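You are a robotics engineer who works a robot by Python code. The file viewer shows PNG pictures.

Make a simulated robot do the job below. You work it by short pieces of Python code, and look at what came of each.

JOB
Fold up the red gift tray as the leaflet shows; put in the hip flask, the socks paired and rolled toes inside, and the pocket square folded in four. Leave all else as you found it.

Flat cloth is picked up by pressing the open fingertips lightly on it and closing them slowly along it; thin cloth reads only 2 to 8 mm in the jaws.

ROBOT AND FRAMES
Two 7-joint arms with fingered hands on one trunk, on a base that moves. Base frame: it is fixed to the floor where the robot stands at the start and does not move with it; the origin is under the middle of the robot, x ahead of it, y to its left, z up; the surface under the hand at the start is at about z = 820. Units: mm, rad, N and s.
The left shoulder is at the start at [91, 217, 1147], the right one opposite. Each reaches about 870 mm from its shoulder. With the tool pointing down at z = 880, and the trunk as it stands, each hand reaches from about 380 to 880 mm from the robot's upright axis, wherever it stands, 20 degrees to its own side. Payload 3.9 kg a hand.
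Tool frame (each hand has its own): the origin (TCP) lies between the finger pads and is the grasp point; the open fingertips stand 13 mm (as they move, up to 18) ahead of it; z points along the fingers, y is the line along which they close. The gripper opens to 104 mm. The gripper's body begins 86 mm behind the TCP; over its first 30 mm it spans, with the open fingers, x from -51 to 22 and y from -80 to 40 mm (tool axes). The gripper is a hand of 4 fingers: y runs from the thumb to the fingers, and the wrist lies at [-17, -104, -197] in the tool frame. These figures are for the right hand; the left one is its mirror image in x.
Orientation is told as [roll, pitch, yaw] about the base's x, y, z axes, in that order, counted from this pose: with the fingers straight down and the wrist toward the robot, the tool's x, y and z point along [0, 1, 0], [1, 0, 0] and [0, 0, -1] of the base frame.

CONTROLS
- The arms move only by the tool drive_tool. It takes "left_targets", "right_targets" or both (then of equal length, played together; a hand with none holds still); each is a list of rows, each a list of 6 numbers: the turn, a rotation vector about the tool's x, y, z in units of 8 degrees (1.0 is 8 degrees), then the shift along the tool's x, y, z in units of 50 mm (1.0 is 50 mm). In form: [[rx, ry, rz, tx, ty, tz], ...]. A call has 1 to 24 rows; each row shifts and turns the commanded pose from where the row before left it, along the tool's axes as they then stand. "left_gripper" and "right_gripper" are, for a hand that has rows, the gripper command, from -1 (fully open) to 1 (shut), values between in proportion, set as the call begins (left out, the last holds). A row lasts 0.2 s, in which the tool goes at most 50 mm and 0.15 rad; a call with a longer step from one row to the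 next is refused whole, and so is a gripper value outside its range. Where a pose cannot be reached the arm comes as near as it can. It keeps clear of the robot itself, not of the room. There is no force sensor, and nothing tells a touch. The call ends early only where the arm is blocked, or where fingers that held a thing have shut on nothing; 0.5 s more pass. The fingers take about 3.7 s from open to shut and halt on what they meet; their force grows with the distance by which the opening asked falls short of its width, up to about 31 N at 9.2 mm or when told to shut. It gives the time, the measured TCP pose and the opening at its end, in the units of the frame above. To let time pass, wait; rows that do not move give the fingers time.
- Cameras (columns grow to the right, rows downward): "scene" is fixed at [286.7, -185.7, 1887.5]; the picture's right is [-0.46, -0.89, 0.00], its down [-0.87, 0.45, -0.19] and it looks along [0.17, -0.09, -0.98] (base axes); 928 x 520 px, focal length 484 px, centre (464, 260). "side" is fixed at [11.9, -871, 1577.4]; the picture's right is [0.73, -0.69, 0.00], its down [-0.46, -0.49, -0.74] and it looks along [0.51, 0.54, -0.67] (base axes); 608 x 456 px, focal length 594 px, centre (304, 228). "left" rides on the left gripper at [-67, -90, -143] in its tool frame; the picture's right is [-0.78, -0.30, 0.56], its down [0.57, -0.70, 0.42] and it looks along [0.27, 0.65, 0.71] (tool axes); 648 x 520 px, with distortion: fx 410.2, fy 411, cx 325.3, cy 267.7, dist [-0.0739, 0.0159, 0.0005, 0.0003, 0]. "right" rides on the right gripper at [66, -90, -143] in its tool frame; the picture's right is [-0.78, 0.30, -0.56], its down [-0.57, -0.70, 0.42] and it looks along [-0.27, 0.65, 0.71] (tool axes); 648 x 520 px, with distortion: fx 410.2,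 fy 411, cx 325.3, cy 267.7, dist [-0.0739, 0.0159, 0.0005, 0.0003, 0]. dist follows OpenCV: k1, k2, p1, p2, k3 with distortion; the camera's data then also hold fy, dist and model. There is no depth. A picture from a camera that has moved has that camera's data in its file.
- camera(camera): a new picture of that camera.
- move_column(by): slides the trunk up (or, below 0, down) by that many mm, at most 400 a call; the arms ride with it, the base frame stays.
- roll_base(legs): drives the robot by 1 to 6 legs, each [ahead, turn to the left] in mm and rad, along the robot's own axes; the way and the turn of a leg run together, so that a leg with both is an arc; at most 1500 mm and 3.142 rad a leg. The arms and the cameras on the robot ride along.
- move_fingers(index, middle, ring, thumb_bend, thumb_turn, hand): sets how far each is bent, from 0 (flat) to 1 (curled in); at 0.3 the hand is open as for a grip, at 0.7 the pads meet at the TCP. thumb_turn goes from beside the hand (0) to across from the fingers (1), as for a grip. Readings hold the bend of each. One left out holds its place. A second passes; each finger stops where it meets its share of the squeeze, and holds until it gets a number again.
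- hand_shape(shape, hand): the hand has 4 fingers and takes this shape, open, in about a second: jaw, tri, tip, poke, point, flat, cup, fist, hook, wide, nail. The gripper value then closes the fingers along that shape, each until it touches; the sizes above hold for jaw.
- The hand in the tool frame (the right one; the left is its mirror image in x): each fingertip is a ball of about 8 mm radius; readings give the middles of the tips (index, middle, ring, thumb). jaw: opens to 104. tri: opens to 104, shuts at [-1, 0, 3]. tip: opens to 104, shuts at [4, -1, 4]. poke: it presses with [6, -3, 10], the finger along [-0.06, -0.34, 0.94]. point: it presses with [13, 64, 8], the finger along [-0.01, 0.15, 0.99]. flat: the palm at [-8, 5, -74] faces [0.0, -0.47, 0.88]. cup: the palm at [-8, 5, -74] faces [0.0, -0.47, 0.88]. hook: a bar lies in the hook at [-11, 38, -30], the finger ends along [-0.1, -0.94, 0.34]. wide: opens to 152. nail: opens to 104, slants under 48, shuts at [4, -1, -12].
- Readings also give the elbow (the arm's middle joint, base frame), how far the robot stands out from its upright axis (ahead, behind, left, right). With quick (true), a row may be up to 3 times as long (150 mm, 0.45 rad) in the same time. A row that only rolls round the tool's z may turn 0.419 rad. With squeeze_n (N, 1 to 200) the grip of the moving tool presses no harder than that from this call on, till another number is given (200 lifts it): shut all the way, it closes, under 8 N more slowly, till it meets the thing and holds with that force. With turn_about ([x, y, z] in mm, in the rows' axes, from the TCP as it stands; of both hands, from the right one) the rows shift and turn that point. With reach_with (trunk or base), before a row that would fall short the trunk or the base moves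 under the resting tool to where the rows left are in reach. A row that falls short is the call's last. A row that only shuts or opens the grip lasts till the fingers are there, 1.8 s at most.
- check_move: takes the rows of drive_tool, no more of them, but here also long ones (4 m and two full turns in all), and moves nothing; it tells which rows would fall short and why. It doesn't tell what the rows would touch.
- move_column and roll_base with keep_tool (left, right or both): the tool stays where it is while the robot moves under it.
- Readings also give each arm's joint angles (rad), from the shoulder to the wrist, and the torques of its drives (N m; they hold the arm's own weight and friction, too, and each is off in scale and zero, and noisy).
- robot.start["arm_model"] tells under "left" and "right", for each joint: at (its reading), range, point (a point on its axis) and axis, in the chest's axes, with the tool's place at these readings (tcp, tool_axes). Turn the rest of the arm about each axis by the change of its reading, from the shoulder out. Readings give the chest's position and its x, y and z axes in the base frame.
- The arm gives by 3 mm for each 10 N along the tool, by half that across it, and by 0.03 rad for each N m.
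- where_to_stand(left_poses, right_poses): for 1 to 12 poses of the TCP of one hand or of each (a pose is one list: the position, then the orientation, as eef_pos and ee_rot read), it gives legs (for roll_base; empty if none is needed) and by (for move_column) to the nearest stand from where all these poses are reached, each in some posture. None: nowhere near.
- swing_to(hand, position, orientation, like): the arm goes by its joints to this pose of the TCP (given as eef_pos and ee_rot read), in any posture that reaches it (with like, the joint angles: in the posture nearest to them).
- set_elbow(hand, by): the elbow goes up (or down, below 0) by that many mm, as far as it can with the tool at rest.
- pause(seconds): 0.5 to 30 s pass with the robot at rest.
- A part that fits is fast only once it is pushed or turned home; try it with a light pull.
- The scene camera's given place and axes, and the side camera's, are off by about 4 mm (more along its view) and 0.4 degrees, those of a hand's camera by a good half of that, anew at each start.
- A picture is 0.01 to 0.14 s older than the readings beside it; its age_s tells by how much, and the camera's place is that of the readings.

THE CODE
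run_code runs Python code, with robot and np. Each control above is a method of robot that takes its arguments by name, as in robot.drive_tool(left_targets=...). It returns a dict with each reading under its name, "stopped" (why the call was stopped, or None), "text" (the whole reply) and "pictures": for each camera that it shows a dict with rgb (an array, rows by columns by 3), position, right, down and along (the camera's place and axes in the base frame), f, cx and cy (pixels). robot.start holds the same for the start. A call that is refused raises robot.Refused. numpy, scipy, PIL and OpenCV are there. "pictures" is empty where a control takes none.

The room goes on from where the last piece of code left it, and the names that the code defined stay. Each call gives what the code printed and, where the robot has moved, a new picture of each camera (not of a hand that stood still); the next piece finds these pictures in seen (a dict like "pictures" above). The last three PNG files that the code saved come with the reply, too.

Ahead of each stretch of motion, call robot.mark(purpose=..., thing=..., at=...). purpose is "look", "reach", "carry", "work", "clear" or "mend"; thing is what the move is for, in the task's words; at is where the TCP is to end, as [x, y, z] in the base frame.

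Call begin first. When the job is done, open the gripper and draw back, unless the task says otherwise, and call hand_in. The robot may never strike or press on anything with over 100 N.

Request:
begin()

```text
The code runs in /workdir/runs/start0.
clock: 0.0
left_eef_pos: [496.1, -78.2, 958.3]
left_ee_rot: [-0.002, 0.005, -0.003]
left_finger_gap: 103.5
left_shape: jaw
left_bend: [0.3, 0.3, 0.3, 0.3, 0.98]
left_fingertips: [[-11.3, 58.8, 2.7], [11.1, 60.1, 4.5], [34.8, 60.0, 0.6], [0.2, -60.2, 0.5]]
left_joint angles: [1.531, 0.63, -1.19, 1.778, -2.131, 1.555, -1.707]
left_joint torques: [17.81, 3.37, 9.25, -0.97, -0.11, -0.2, 0.31]
left_elbow: [373.1, 280.9, 1166.1]
right_eef_pos: [424.5, -456.9, 925.3]
right_ee_rot: [0.002, -0.005, -0.002]
right_finger_gap: 103.7
right_shape: jaw
right_bend: [0.3, 0.3, 0.3, 0.3, 0.98]
right_fingertips: [[12.7, 59.2, 2.1], [-11.2, 60.1, 4.1], [-35.7, 59.5, 0.2], [-0.5, -59.5, 0.6]]
right_joint angles: [0.534, 2.375, -1.21, 2.101, -0.559, 0.25, 2.512]
right_joint torques: [3.95, 10.07, 5.06, -2.88, 0.74, -0.58, 0.11]
right_elbow: [31.1, -447.1, 1310.0]
trunk travel left (down, up): [-581.0, 359.0]
robot x, y, heading: [-1.7, -0.8, 0.001]
stands out: [580.0, 240.0, 340.0, 580.0]
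chest position: [0.2, -0.5, 1128.1]
chest axes: [[1.0, 0.0, -0.0001], [0.0, 1.0, 0.0002], [0.0001, -0.0002, 1.0]]
at 0 s; pictures: scene, right, left, side
```

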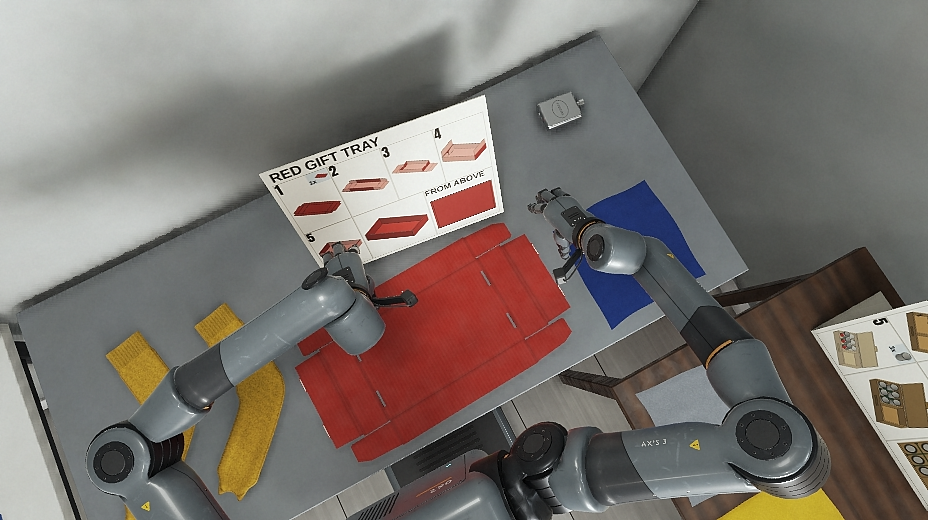

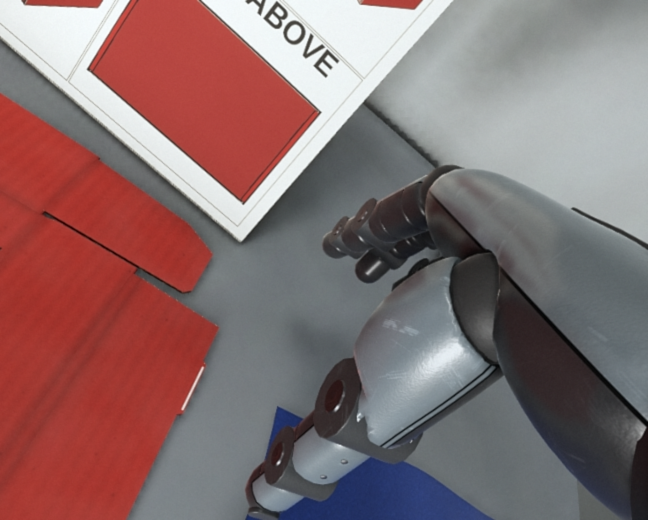

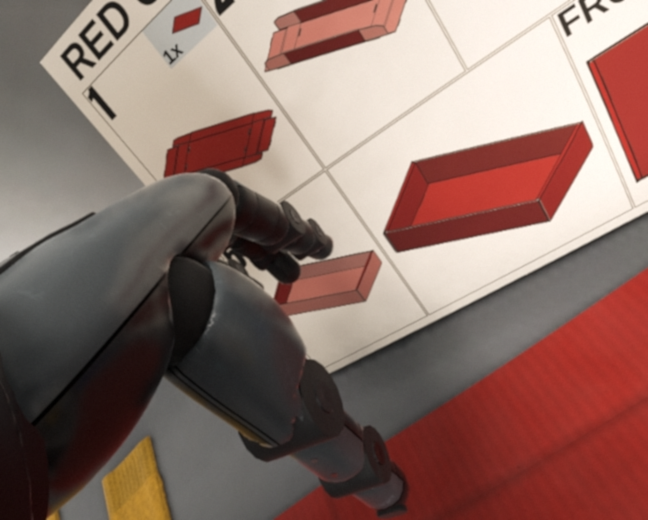

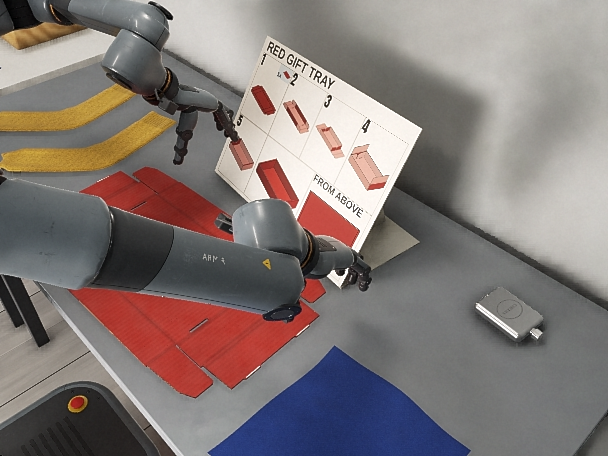

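```python
import numpy as np, cv2, json
from PIL import Image
S=robot.start
print(S.keys())
for k,v in S['pictures'].items():
    print(k,{a:(b if a!='rgb' else b.shape) for a,b in v.items()})
print(S['arm_model'])
print(S['text'])
def save(img,name,box=None,sc=1):
    if box: img=img[box[1]:box[3],box[0]:box[2]]
    img=cv2.resize(np.ascontiguousarray(img),None,fx=sc,fy=sc,interpolation=cv2.INTER_CUBIC)
    Image.fromarray(img).save(name)
P=S['pictures']
save(P['scene']['rgb'],'a.png',(250,80,520,280),5)
save(P['scene']['rgb'],'b.png',(280,200,590,480),4)
save(P['side']['rgb'],'c.png',(200,20,440,300),4)
```

```text
dict_keys(['stopped', 'text', 'clock', 'left_eef_pos', 'left_ee_rot', 'left_finger_gap', 'left_shape', 'left_bend', 'left_fingertips', 'left_joint angles', 'left_joint torques', 'left_elbow', 'right_eef_pos', 'right_ee_rot', 'right_finger_gap', 'right_shape', 'right_bend', 'right_fingertips', 'right_joint angles', 'right_joint torques', 'right_elbow', 'trunk travel left (down, up)', 'robot x, y, heading', 'stands out', 'chest position', 'chest axes', 'pictures', 'arm_model'])
scene {'position': array([ 286.7, -185.7, 1887.5]), 'right': array([-0.457 , -0.8895,  0.    ]), 'down': array([-0.8725,  0.4483, -0.1946]), 'along': array([ 0.1731, -0.0889, -0.9809]), 'f': 484.2, 'cx': 464.0, 'cy': 260.0, 'age_s': 0.107, 'rgb': (520, 928, 3)}
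right {'position': array([ 333.6, -391. , 1068.4]), 'right': array([ 0.2923, -0.7764,  0.5583]), 'down': array([-0.6994, -0.5717, -0.4289]), 'along': array([ 0.6523, -0.2651, -0.7102]), 'f': 410.2, 'cx': 325.3, 'cy': 267.7, 'fy': 411.0, 'dist': array([-0.0739,  0.0159,  0.0005,  0.0003,  0.    ]), 'model': 'radial', 'age_s': 0.035, 'rgb': (520, 648, 3)}
left {'position': array([ 406.7, -144.3, 1102.4]), 'right': array([-0.3021, -0.7757, -0.5542]), 'down': array([-0.7024,  0.5742, -0.4207]), 'along': array([ 0.6444,  0.2621, -0.7183]), 'f': 410.2, 'cx': 325.3, 'cy': 267.7, 'fy': 411.0, 'dist': array([-0.0739,  0.0159,  0.0005,  0.0003,  0.    ]), 'model': 'radial', 'age_s': 0.02, 'rgb': (520, 648, 3)}
side {'position': array([  11.9, -871. , 1577.4]), 'right': array([ 0.7269, -0.6867,  0.    ]), 'down': array([-0.4616, -0.4886, -0.7404]), 'along': array([ 0.5085,  0.5382, -0.6721]), 'f': 594.4, 'cx': 304.0, 'cy': 228.0, 'age_s': 0.109, 'rgb': (456, 608, 3)}
{'left': {'at': [1.52978, 0.62989, -1.19031, 1.77814, -2.1307, 1.55544, -1.70606], 'range': [[-1.15192, 2.96706], [-0.40143, 2.56563], [-2.56563, 2.56563], [0.03491, 2.51327], [-2.86234, 2.86234], [-2.00713, 2.00713], [-3.00197, 3.00197]], 'point': [[69.8, 153.7, 0.1], [90.4, 217.4, 18.9], [172.4, 245.2, 24.0], [373.1, 282.1, 38.4], [415.1, 177.5, 48.2], [392.6, -60.4, 27.8], [425.4, -60.5, -16.3]], 'axis': [[0.0, -0.9554, -0.2954], [0.0408, -0.2951, 0.9546], [-0.9453, -0.3209, -0.0588], [0.0823, -0.0602, -0.9948], [-0.1143, 0.991, -0.0694], [0.7952, 0.1331, 0.5916], [-0.5972, 0.0029, 0.8021]], 'slides': [False, False, False, False, False, False, False], 'tcp': [495.9, -77.7, -169.3], 'tool_axes': [[0.0032, 1.0, -0.0012], [1.0, -0.0032, -0.0057], [-0.0057, -0.0012, -1.0]]}, 'right': {'at': [0.53407, 2.37469, -1.21021,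 2.10085, -0.55816, 0.24888, 2.51205], 'range': [[-1.15192, 2.96706], [-0.40143, 2.56563], [-2.56563, 2.56563], [0.03491, 2.51327], [-2.86234, 2.86234], [-2.00713, 2.00713], [-3.00197, 3.00197]], 'point': [[69.8, -153.4, 0.1], [80.3, -222.0, 2.8], [59.0, -283.9, 59.7], [30.7, -445.9, 181.5], [116.6, -489.0, 122.0], [318.4, -473.0, -6.5], [351.8, -473.0, -50.3]], 'axis': [[0.0, -0.9553, 0.2957], [-0.8607, -0.1505, -0.4864], [-0.2458, -0.7137, 0.6559], [0.6481, 0.3821, 0.6588], [0.7462, -0.1456, -0.6496], [0.469, 0.8075, 0.3578], [0.6069, -0.0004, -0.7948]], 'slides': [False, False, False, False, False, False, False], 'tcp': [424.1, -456.2, -202.4], 'tool_axes': [[0.0014, 1.0, 0.0006], [1.0, -0.0014, 0.0064], [0.0064, 0.0006, -1.0]]}}
clock: 0.0
left_eef_pos: [496.1, -78.2, 958.3]
left_ee_rot: [-0.002, 0.005, -0.003]
left_finger_gap: 103.5
left_shape: jaw
left_bend: [0.3, 0.3, 0.3, 0.3, 0.98]
left_fingertips: [[-11.3, 58.8, 2.7], [11.1, 60.1, 4.5], [34.8, 60.0, 0.6], [0.2, -60.2, 0.5]]
left_joint angles: [1.531, 0.63, -1.19, 1.778, -2.131, 1.555, -1.707]
left_joint torques: [17.81, 3.37, 9.25, -0.97, -0.11, -0.2, 0.31]
left_elbow: [373.1, 280.9, 1166.1]
right_eef_pos: [424.5, -456.9, 925.3]
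right_ee_rot: [0.002, -0.005, -0.002]
right_finger_gap: 103.7
right_shape: jaw
right_bend: [0.3, 0.3, 0.3, 0.3, 0.98]
right_fingertips: [[12.7, 59.2, 2.1], [-11.2, 60.1, 4.1], [-35.7, 59.5, 0.2], [-0.5, -59.5, 0.6]]
right_joint angles: [0.534, 2.375, -1.21, 2.101, -0.559, 0.25, 2.512]
right_joint torques: [3.95, 10.07, 5.06, -2.88, 0.74, -0.58, 0.11]
right_elbow: [31.1, -447.1, 1310.0]
trunk travel left (down, up): [-581.0, 359.0]
robot x, y, heading: [-1.7, -0.8, 0.001]
stands out: [580.0, 240.0, 340.0, 580.0]
chest position: [0.2, -0.5, 1128.1]
chest axes: [[1.0, 0.0, -0.0001], [0.0, 1.0, 0.0002], [0.0001, -0.0002, 1.0]]
at 0 s; pictures: a.png, b.png, c.png
```

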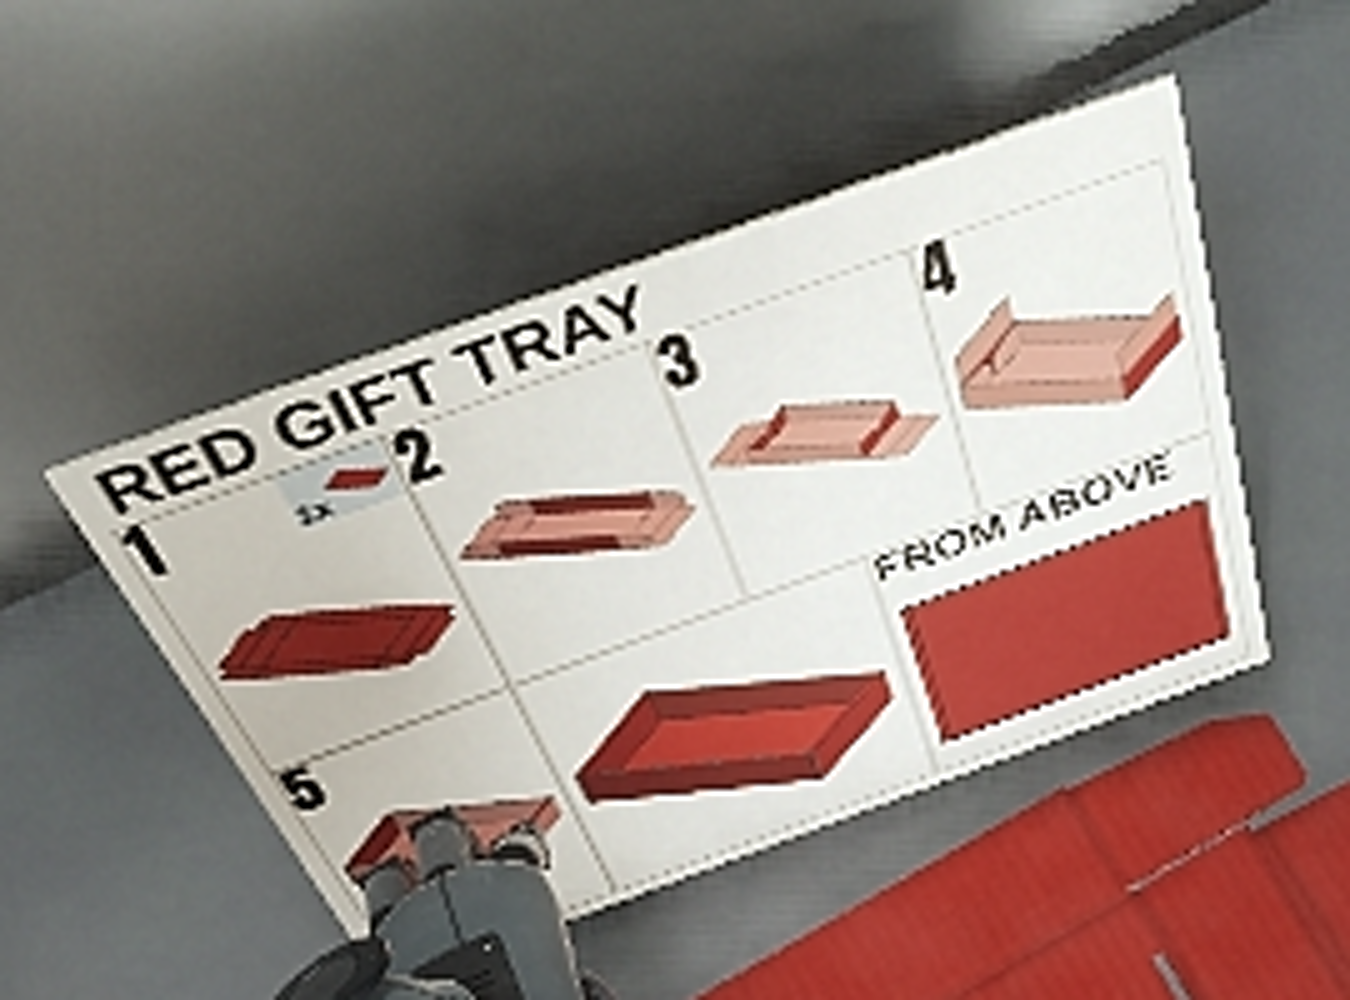

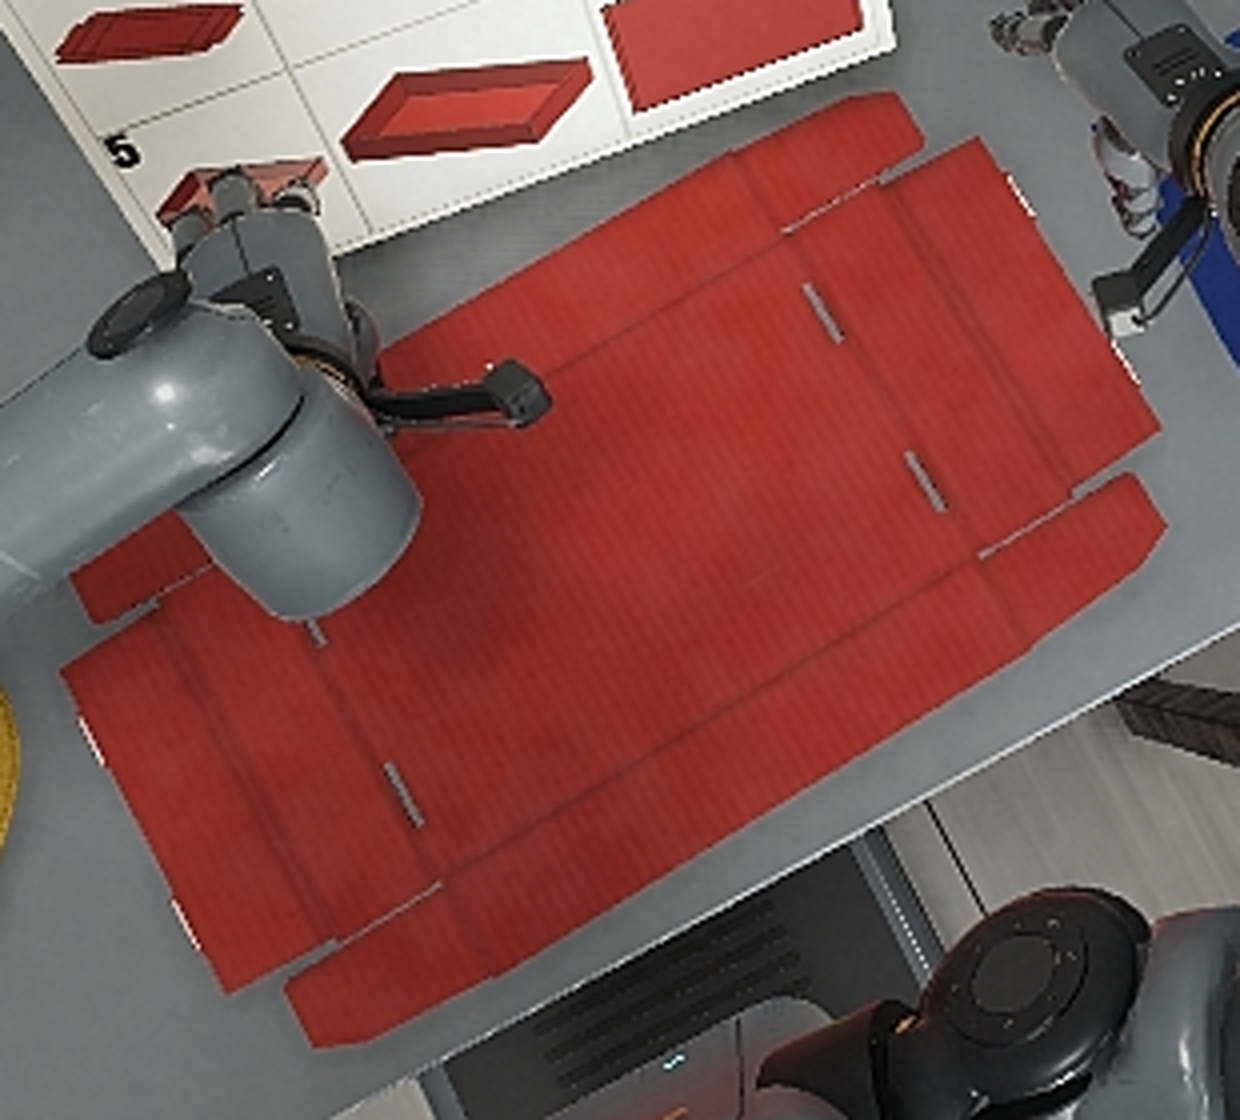

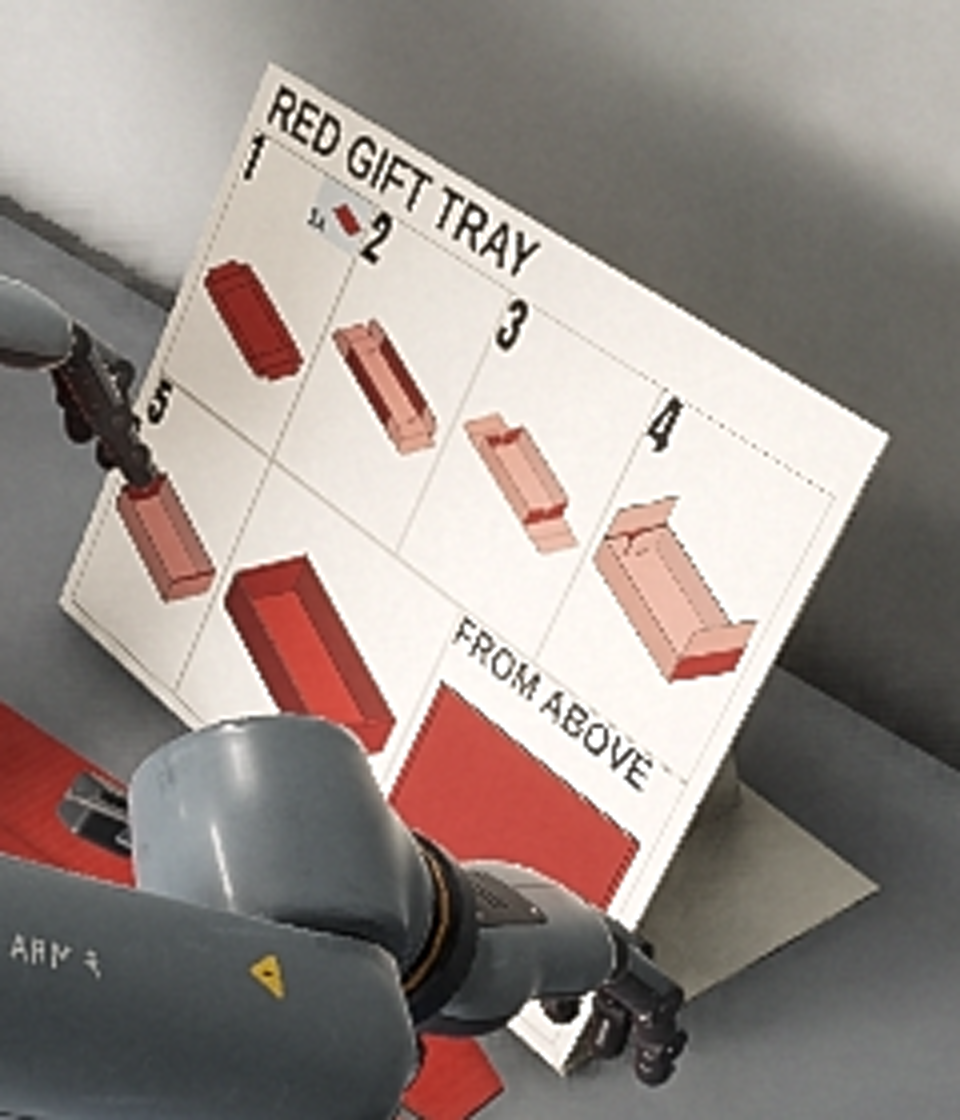

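```python
def ray(c,u,v):
    if 'dist' in c and c.get('dist') is not None:
        K=np.array([[c['f'],0,c['cx']],[0,c['fy'],c['cy']],[0,0,1]])
        p=cv2.undistortPoints(np.array([[[u,v]]],float),K,np.array(c['dist'],float))[0,0]
    else: p=((u-c['cx'])/c['f'],(v-c['cy'])/c['f'])
    d=np.array(c['along'])+p[0]*np.array(c['right'])+p[1]*np.array(c['down'])
    return np.array(c['position'],float),d/np.linalg.norm(d)
def onz(c,u,v,z=820):
    o,d=ray(c,u,v); return o+d*(z-o[2])/d[2]
def proj(c,X):
    X=np.asarray(X,float); D=X-np.array(c['position'])
    z=D@np.array(c['along']); x=D@np.array(c['right'])/z; y=D@np.array(c['down'])/z
    if 'dist' in c and c.get('dist') is not None:
        k1,k2,p1,p2,k3=c['dist']; r2=x*x+y*y; s=1+k1*r2+k2*r2*r2
        x,y=x*s+2*p1*x*y+p2*(r2+2*x*x), y*s+p1*(r2+2*y*y)+2*p2*x*y
        bad=(z<=0)|(r2>2.0)
        return np.stack([np.where(bad,-1e4,c['cx']+c['f']*x),np.where(bad,-1e4,c['cy']+c['fy']*y)],-1)
    return np.stack([c['cx']+c['f']*x,c['cy']+c['f']*y],-1)
def tri(*obs):
    A=np.zeros((3,3));b=np.zeros(3);R=[]
    for c,u,v in obs:
        o,d=ray(c,u,v); M=np.eye(3)-np.outer(d,d);A+=M;b+=M@o;R.append((o,M))
    X=np.linalg.solve(A,b)
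    return X.round(1),[round(float(np.linalg.norm(M@(X-o))),1) for o,M in R]
def top(c,xr,yr,z=820,s=2,name=None,grid=50):
    xs=np.arange(xr[1],xr[0],-1/s); ys=np.arange(yr[1],yr[0],-1/s)
    Y,X=np.meshgrid(ys,xs)
    uv=proj(c,np.stack([X,Y,np.full_like(X,z)],-1)).astype(np.float32)
    im=cv2.remap(np.ascontiguousarray(c['rgb']),uv[...,0],uv[...,1],cv2.INTER_CUBIC)
    if grid:
        for x in range(int(np.ceil(xr[0]/grid))*grid,int(xr[1])+1,grid):
            r=int((xr[1]-x)*s); cv2.putText(im,str(x),(2,r+4),0,0.45,(0,255,255),1)
            for y in range(int(np.ceil(yr[0]/grid))*grid,int(yr[1])+1,grid):
                q=int((yr[1]-y)*s); cv2.drawMarker(im,(q,r),(0,255,255),cv2.MARKER_CROSS,7,1)
        for y in range(int(np.ceil(yr[0]/grid))*grid,int(yr[1])+1,grid):
            q=int((yr[1]-y)*s); cv2.putText(im,str(y),(q-15,12),0,0.45,(0,255,255),1)
    if name: Image.fromarray(im).save(name)
    return im
top(P['scene'],(100,900),(-950,750),s=1,name='a.png',grid=100)
top(P['scene'],(150,600),(-450,250),s=2.2,name='b.png')
top(P['side'],(150,600),(-450,250),s=2.2,name='c.png');
```

```text
at 0 s; pictures: a.png, b.png, c.png
```

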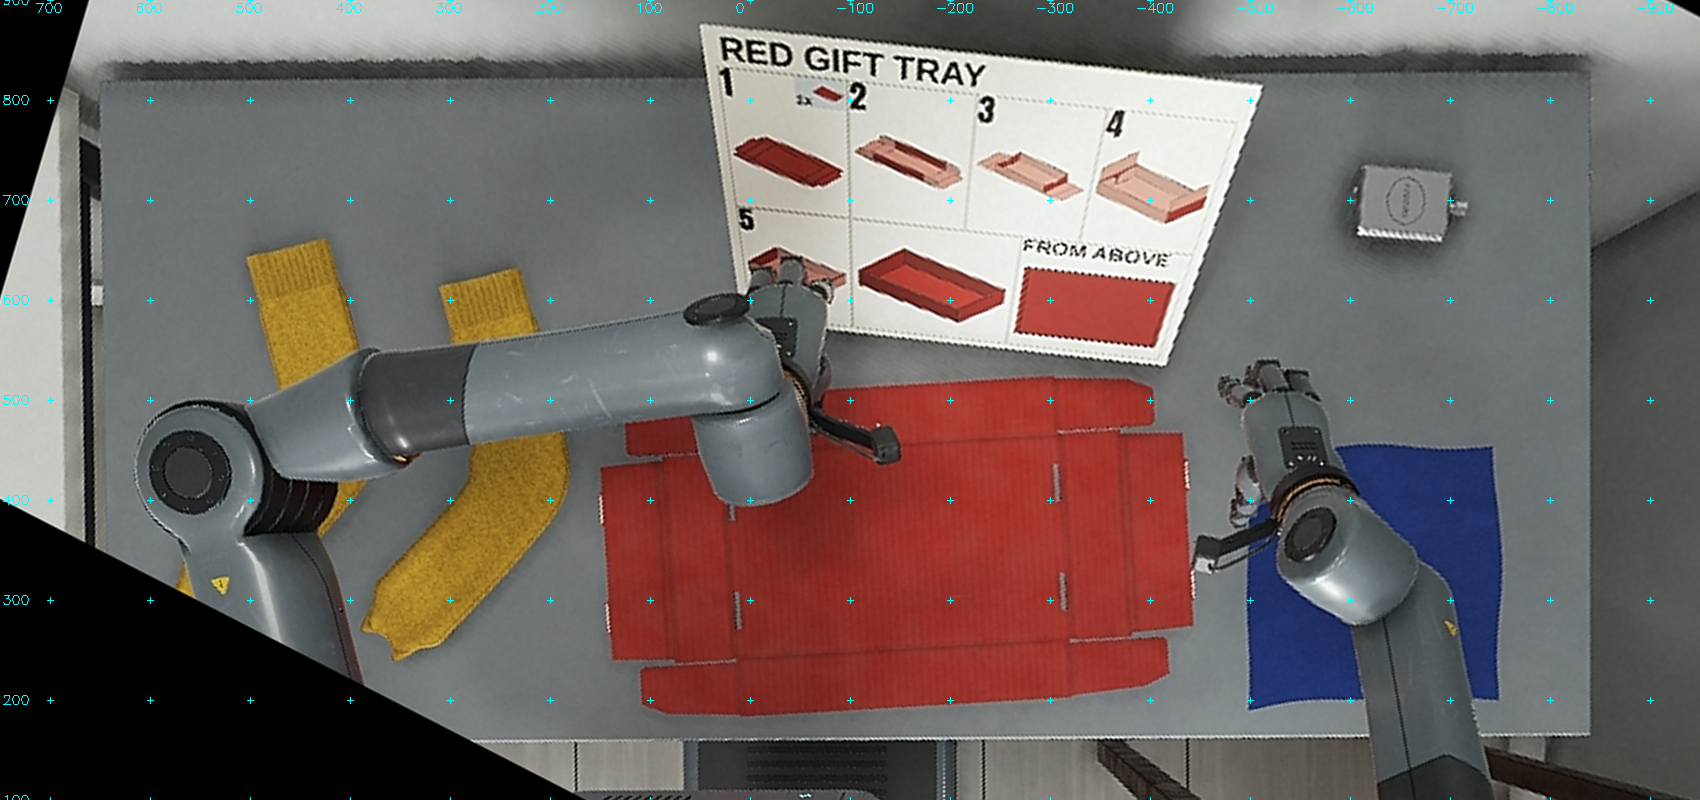

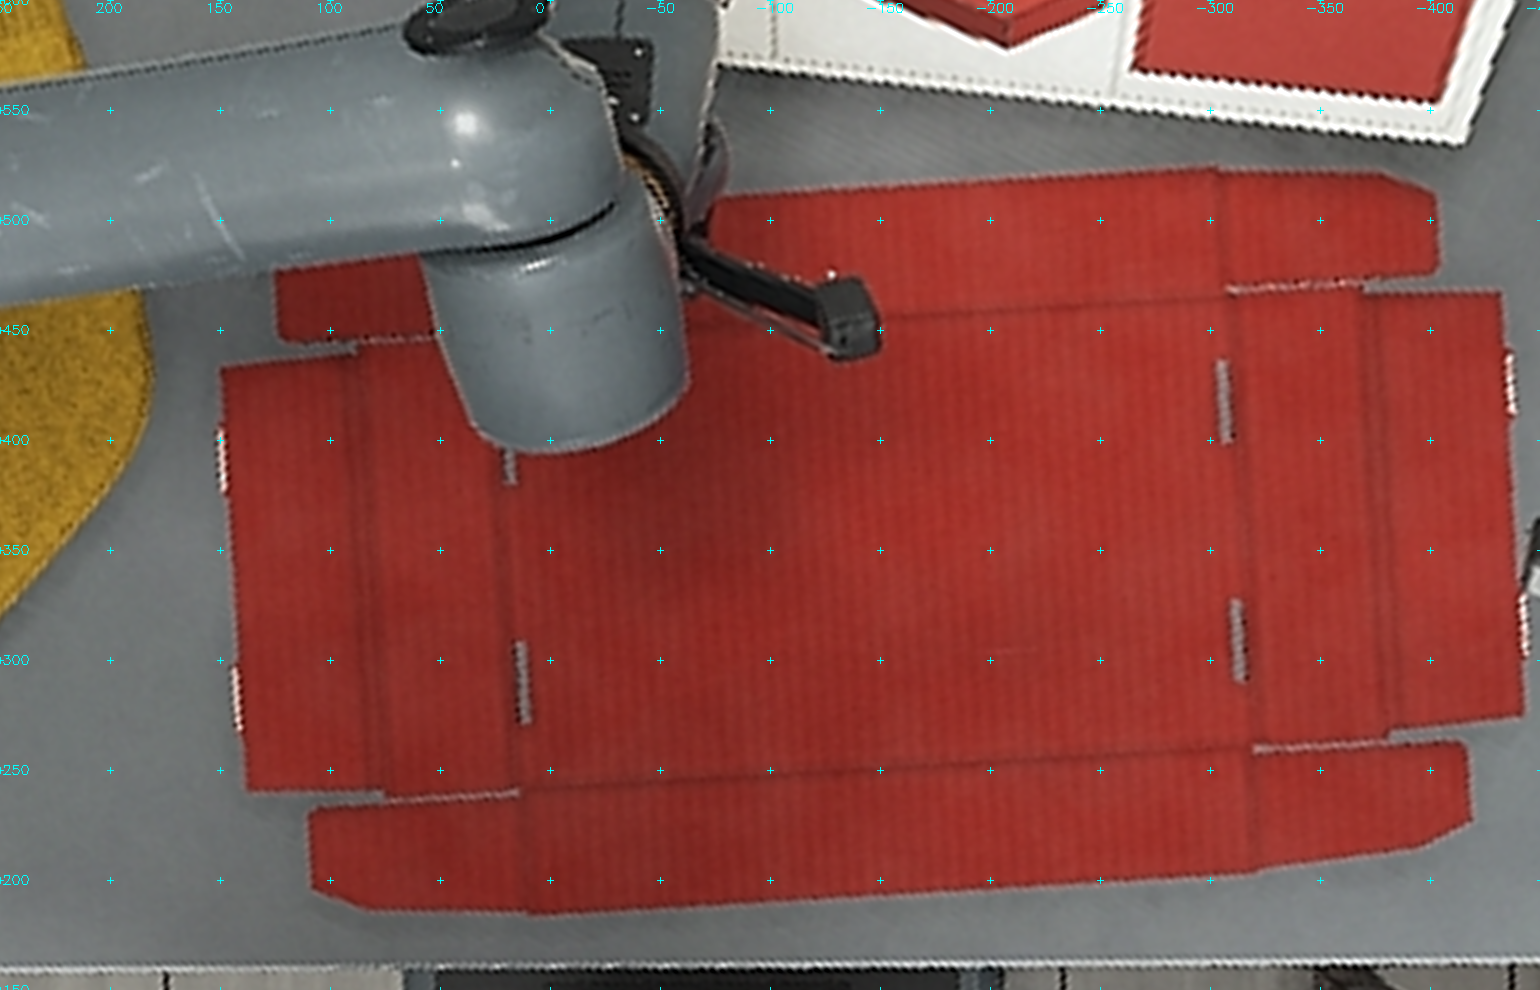

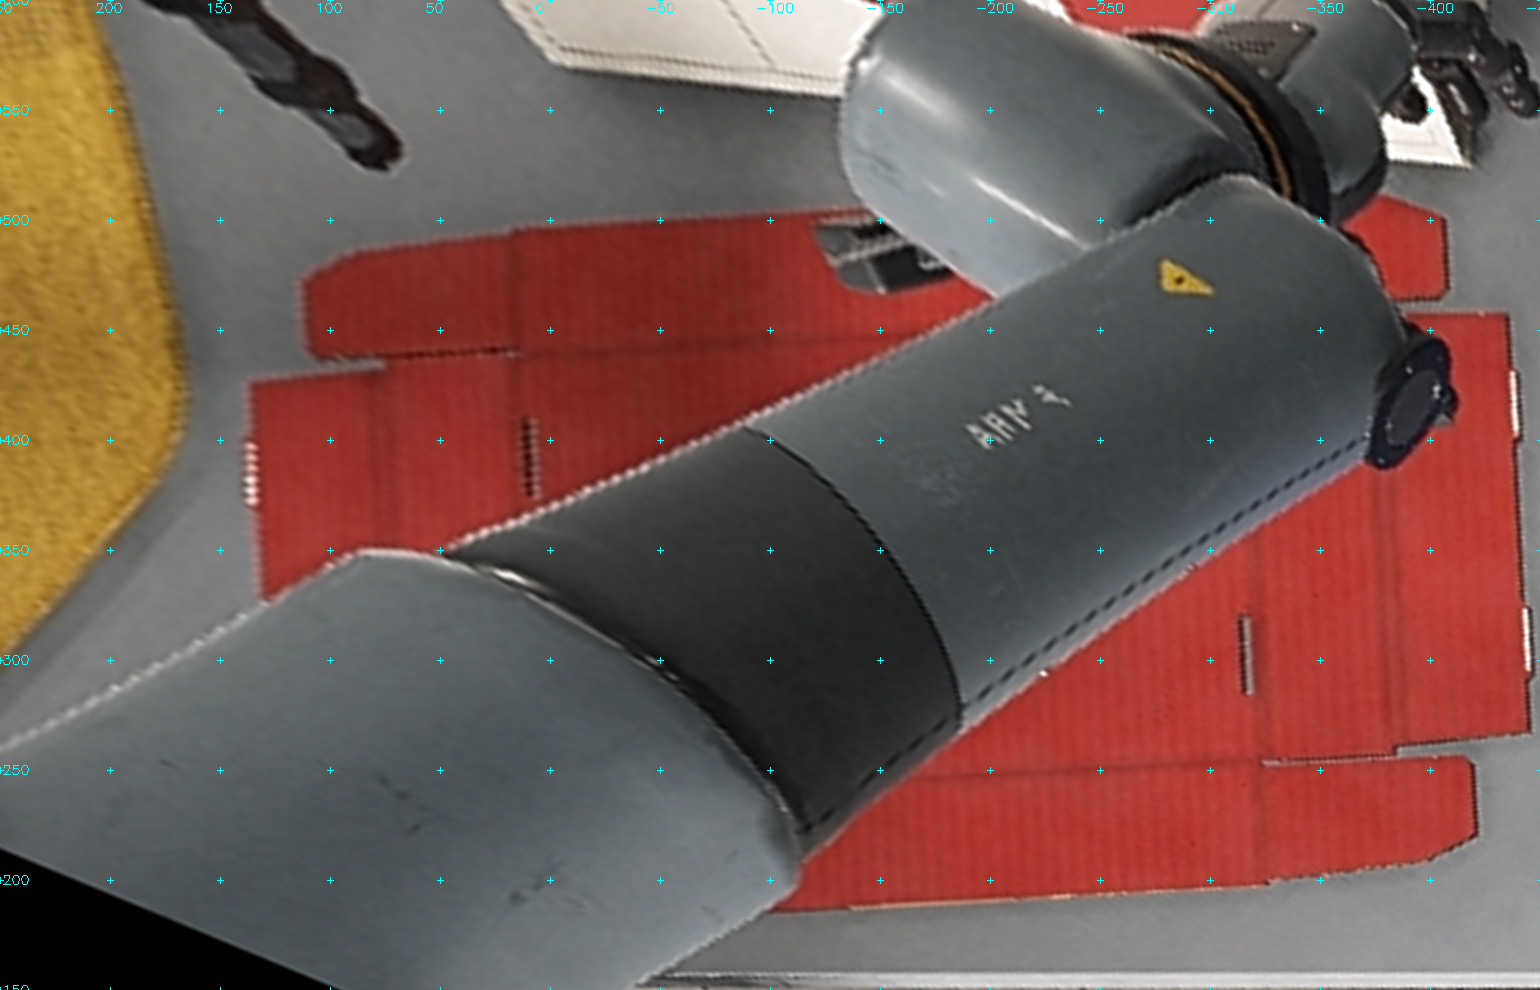

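```python
top(P['right'],(250,650),(-650,-200),s=2.5,name='a.png')
top(P['left'],(350,650),(-350,100),s=2.5,name='b.png')
save(P['side']['rgb'],'c.png',(50,150,350,420),5)
```

```text
at 0 s; pictures: a.png, b.png, c.png
```

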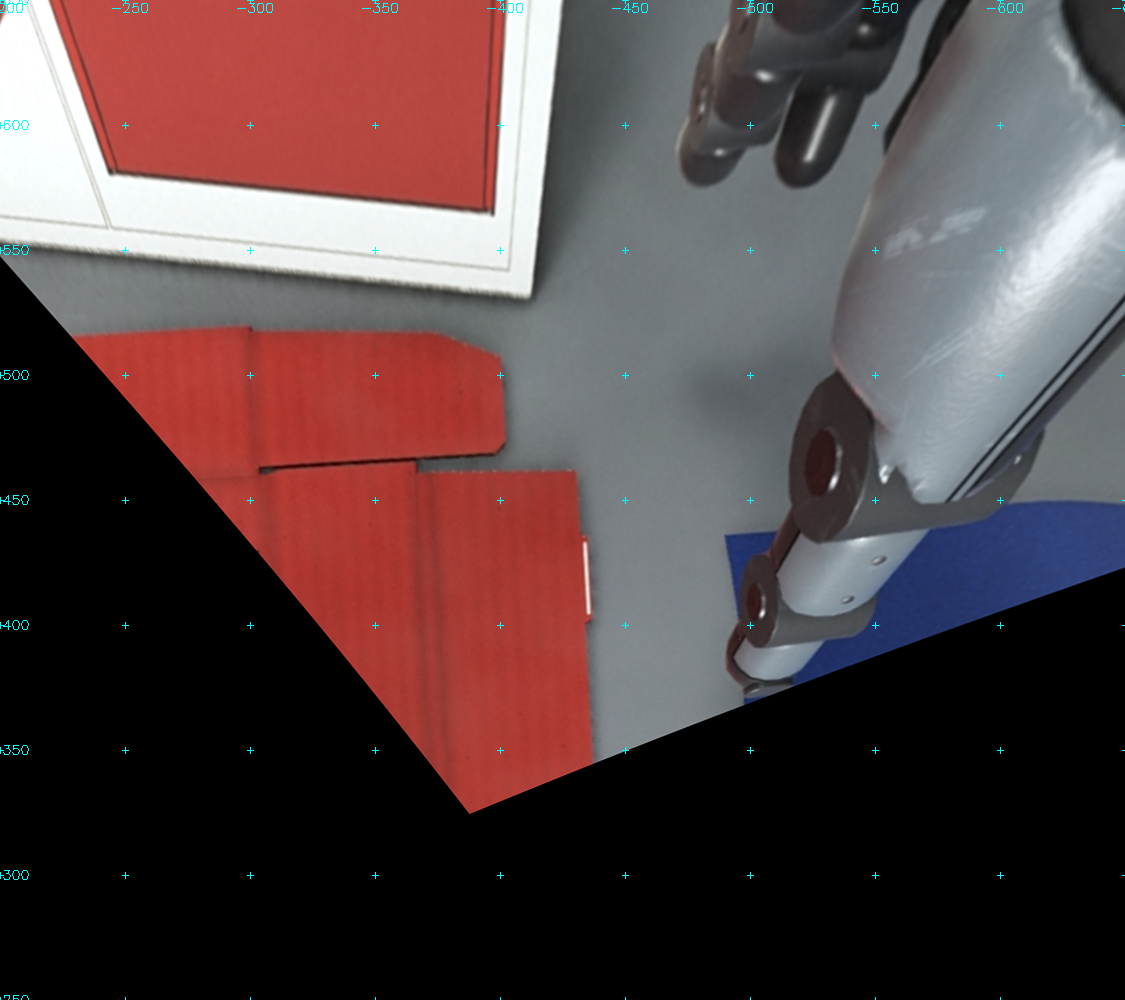

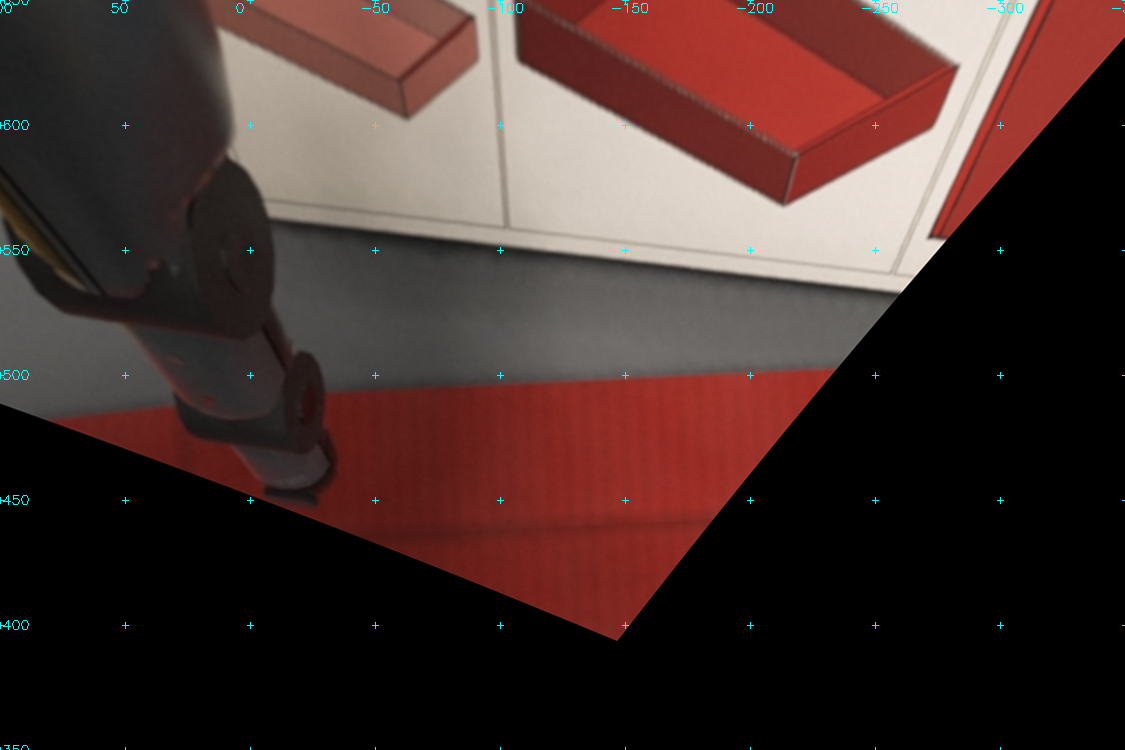

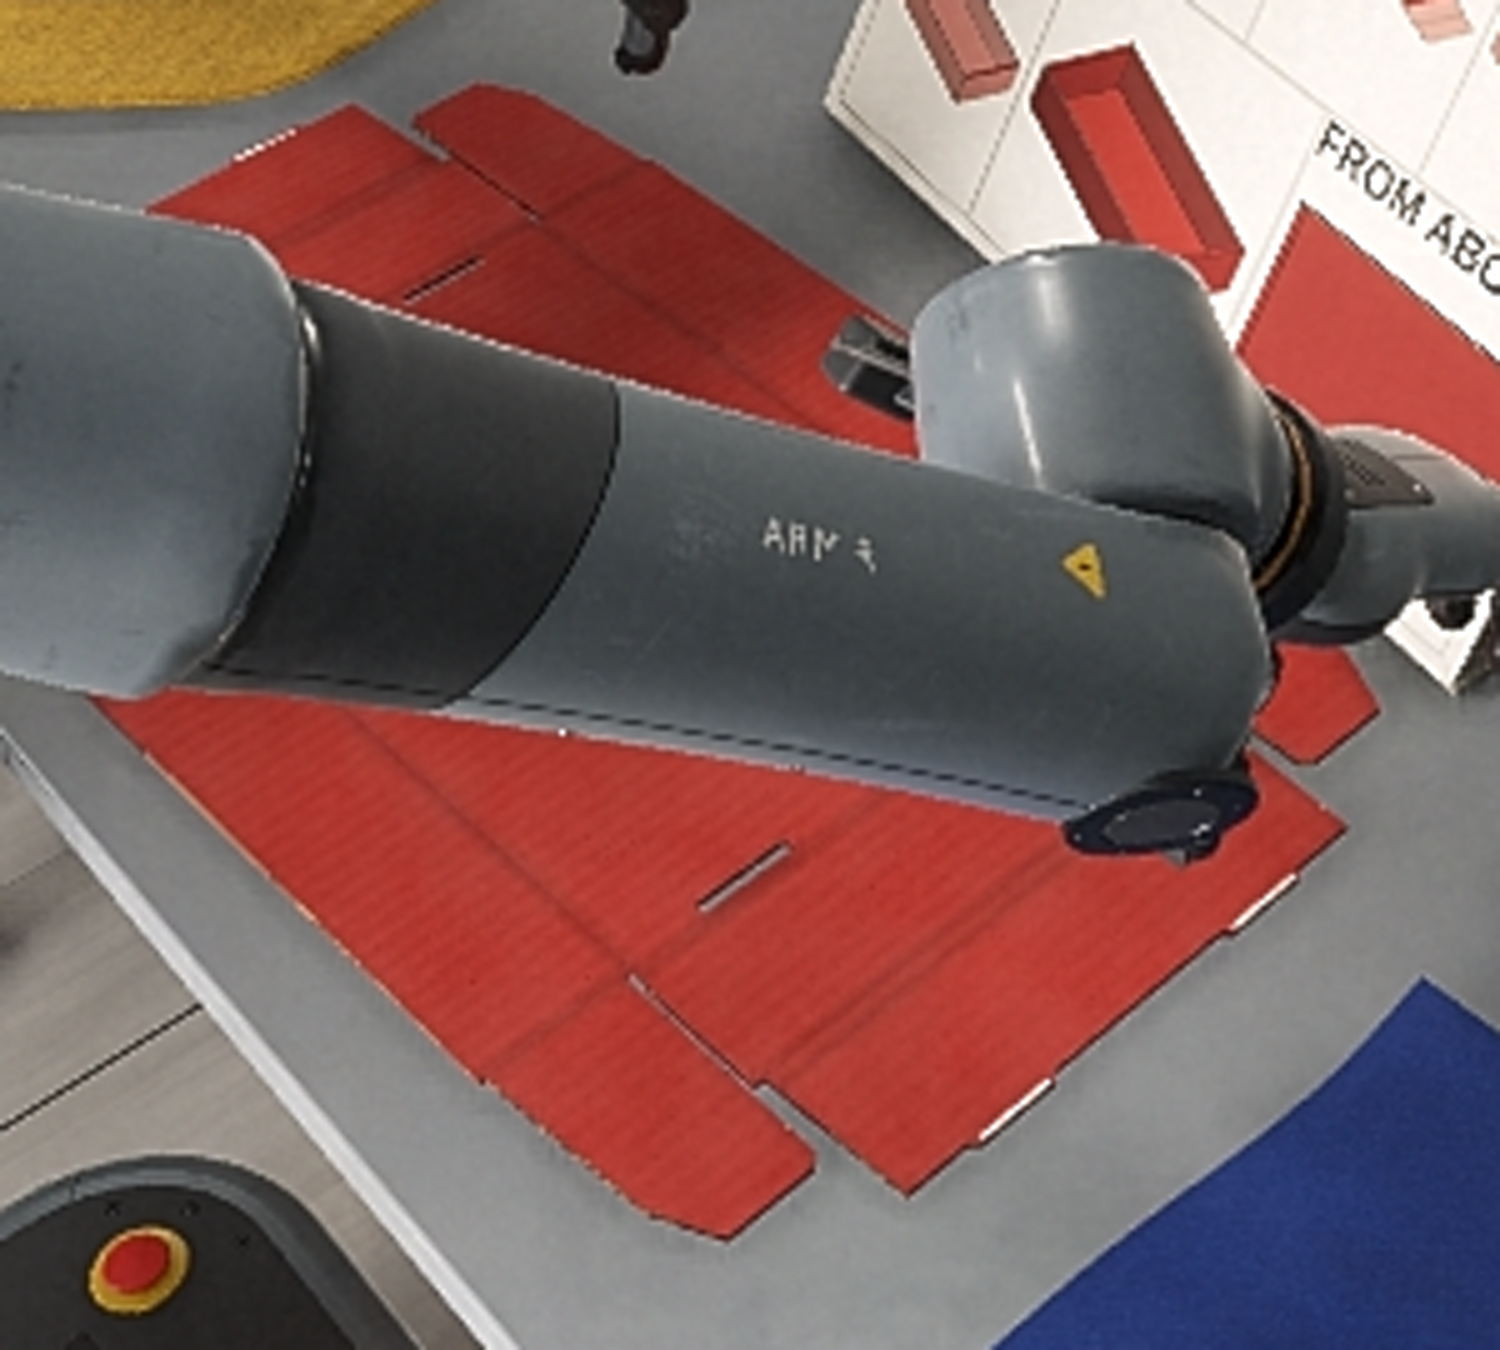

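```python
from scipy.spatial.transform import Rotation as Ro
sc,sd=P['scene'],P['side']
print('leaflet TL',tri((sc,259,173.5),(sd,267.5,36)))
print('leaflet TR',tri((sc,484.5,95),(sd,422,129)))
print('leaflet BR',tri((sc,504,211.5),(sd,341,289),(P['right'],241,242)))
print('leaflet BL',onz(sd,215,170.5))
print('ear corner',tri((sc,280+893/4-.5,200+93/4-.5),(P['right'],212,256)), tri((sc,280+980/4-.5,200+138/4-.5),(P['right'],219,326),(sd,50+1346/5-.5,150+826/5-.5)))
print('corner',tri((sc,280+1160/4-.5,200+428/4-.5),(sd,50+908/5-.5,150+1194/5-.5)))
print('corner',tri((sc,280+62/4-.5,200+670/4-.5),(sd,50+354/5-.5,150+103/5-.5)))
top(sc,(-500,400),(-1100,500),z=780,s=0.8,name='a.png',grid=100)
R0=np.array([[0,1,0],[1,0,0],[0,0,-1.]]).T
def RM(rpy): return Ro.from_euler('xyz',rpy).as_matrix()@R0
def RPY(R): return Ro.from_matrix(R@R0.T).as_euler('xyz')
AM=S['arm_model']
def fk(h,q,pts=False):
    m=AM[h]; R=np.eye(3); t=np.zeros(3); Pn=[];Ax=[]
    for i in range(7):
        p=R@np.array(m['point'][i])+t; a=R@np.array(m['axis'][i]); a/=np.linalg.norm(a); Pn.append(p);Ax.append(a)
        Ri=Ro.from_rotvec(a*(q[i]-m['at'][i])).as_matrix()
        R=Ri@R; t=Ri@(t-p)+p
    p=R@np.array(m['tcp'])+t; Rt=R@np.array(m['tool_axes']).T
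    return (p,Rt,np.array(Pn),np.array(Ax)) if pts else (p,Rt)
def ik(h,p,Rt,q0,it=80):
    q=np.array(q0,float); rg=np.array(AM[h]['range']); mid=rg.mean(1); half=(rg[:,1]-rg[:,0])/2
    for k in range(it):
        pc,Rc,Pn,Ax=fk(h,q,True)
        e=np.r_[(p-pc)/300,Ro.from_matrix(Rt@Rc.T).as_rotvec()]
        J=np.vstack([np.cross(Ax,pc-Pn).T/300,Ax.T])
        Ji=J.T@np.linalg.inv(J@J.T+1e-3*np.eye(6))
        g=-0.1*((q-mid)/half)**5*(k<it-10)
        dq=Ji@e+(np.eye(7)-Ji@J)@g
        dq*=min(1,0.3/np.abs(dq).max()); q=np.clip(q+dq,rg[:,0],rg[:,1])
    return q,np.linalg.norm(e),np.min(np.minimum(q-rg[:,0],rg[:,1]-q))
tests={'left':[([500,-20,825],[0,0,0]),([185,-20,825],[0,0,0]),([340,150,825],[0,0,-1.57]),([340,0,860],[0,0,-1.57]),([340,-60,825],[0,0,-0.8])],
       'right':[([355,-240,825],[0,0,0]),([200,-240,825],[0,0,0]),([370,-440,825],[0,0,1.57]),([370,-290,860],[0,0,1.57]),([370,-240,825],[0,0,0.8])]}
for bx in (-150,-220,-280):
  for dz in (0,100):
    out=[]
    for h in tests:
        for p,r in tests[h]:
            q,e,mg=ik(h,np.array(p)-[bx,0,1128+dz],RM(r),S[h+'_joint angles'])
            out.append('%.2f/%.2f'%(e,mg))
    print(bx,dz,out)
for h in tests:
    print(robot.where_to_stand(**{h+'_poses':[p+r for p,r in tests[h]]})['text'])
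```

```text
leaflet TL (array([ 735. ,   -4.9, 1069.7]), [3.3, 3.3])
leaflet TR (array([ 682.6, -430.6, 1077.1]), [4.0, 4.0])
leaflet BR (array([ 534. , -415. ,  813.1]), [2.7, 3.9, 3.0])
leaflet BL [572.32741072  -2.84379669 820.        ]
ear corner (array([ 513.7, -401.9,  809.2]), [1.0, 1.0]) (array([ 464.5, -431.5,  814.6]), [2.9, 1.1, 3.3])
corner (array([ 273. , -442. ,  813.4]), [2.9, 2.9])
corner (array([433.9, 152.5, 807.8]), [0.2, 0.2])
-150 0 ['0.00/0.86', '0.00/0.27', '1.32/0.00', '0.97/0.00', '0.00/0.64', '0.00/0.09', '0.39/0.00', '0.00/0.64', '0.00/0.84', '0.00/0.41']
-150 100 ['0.00/0.77', '0.00/0.45', '1.52/0.00', '1.14/0.00', '0.00/0.66', '0.42/0.00', '0.23/0.00', '0.00/0.71', '0.00/0.96', '0.00/0.54']
-220 0 ['0.00/0.78', '0.00/0.41', '1.48/0.00', '1.17/0.00', '0.00/0.27', '0.07/0.00', '0.00/0.05', '0.00/0.41', '0.00/0.70', '0.00/0.48']
-220 100 ['0.00/0.50', '0.00/0.46', '1.72/0.00', '1.37/0.00', '0.00/0.34', '0.62/0.00', '0.26/0.00', '0.18/0.00', '0.00/0.80', '0.00/0.64']
-280 0 ['0.06/0.10', '0.00/0.57', '1.75/0.00', '1.43/0.00', '0.05/0.00', '0.36/0.00', '0.00/0.14', '0.60/0.00', '0.00/0.55', '0.00/0.59']
-280 100 ['0.25/0.00', '0.00/0.47', '2.16/0.00', '1.84/0.00', '0.15/0.00', '0.83/0.00', '0.36/0.00', '0.88/0.00', '0.00/0.20', '0.00/0.78']
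legs: []
by: 200.0
legs: []
by: 100.0
at 0 s; pictures: scene, side, a.png
```

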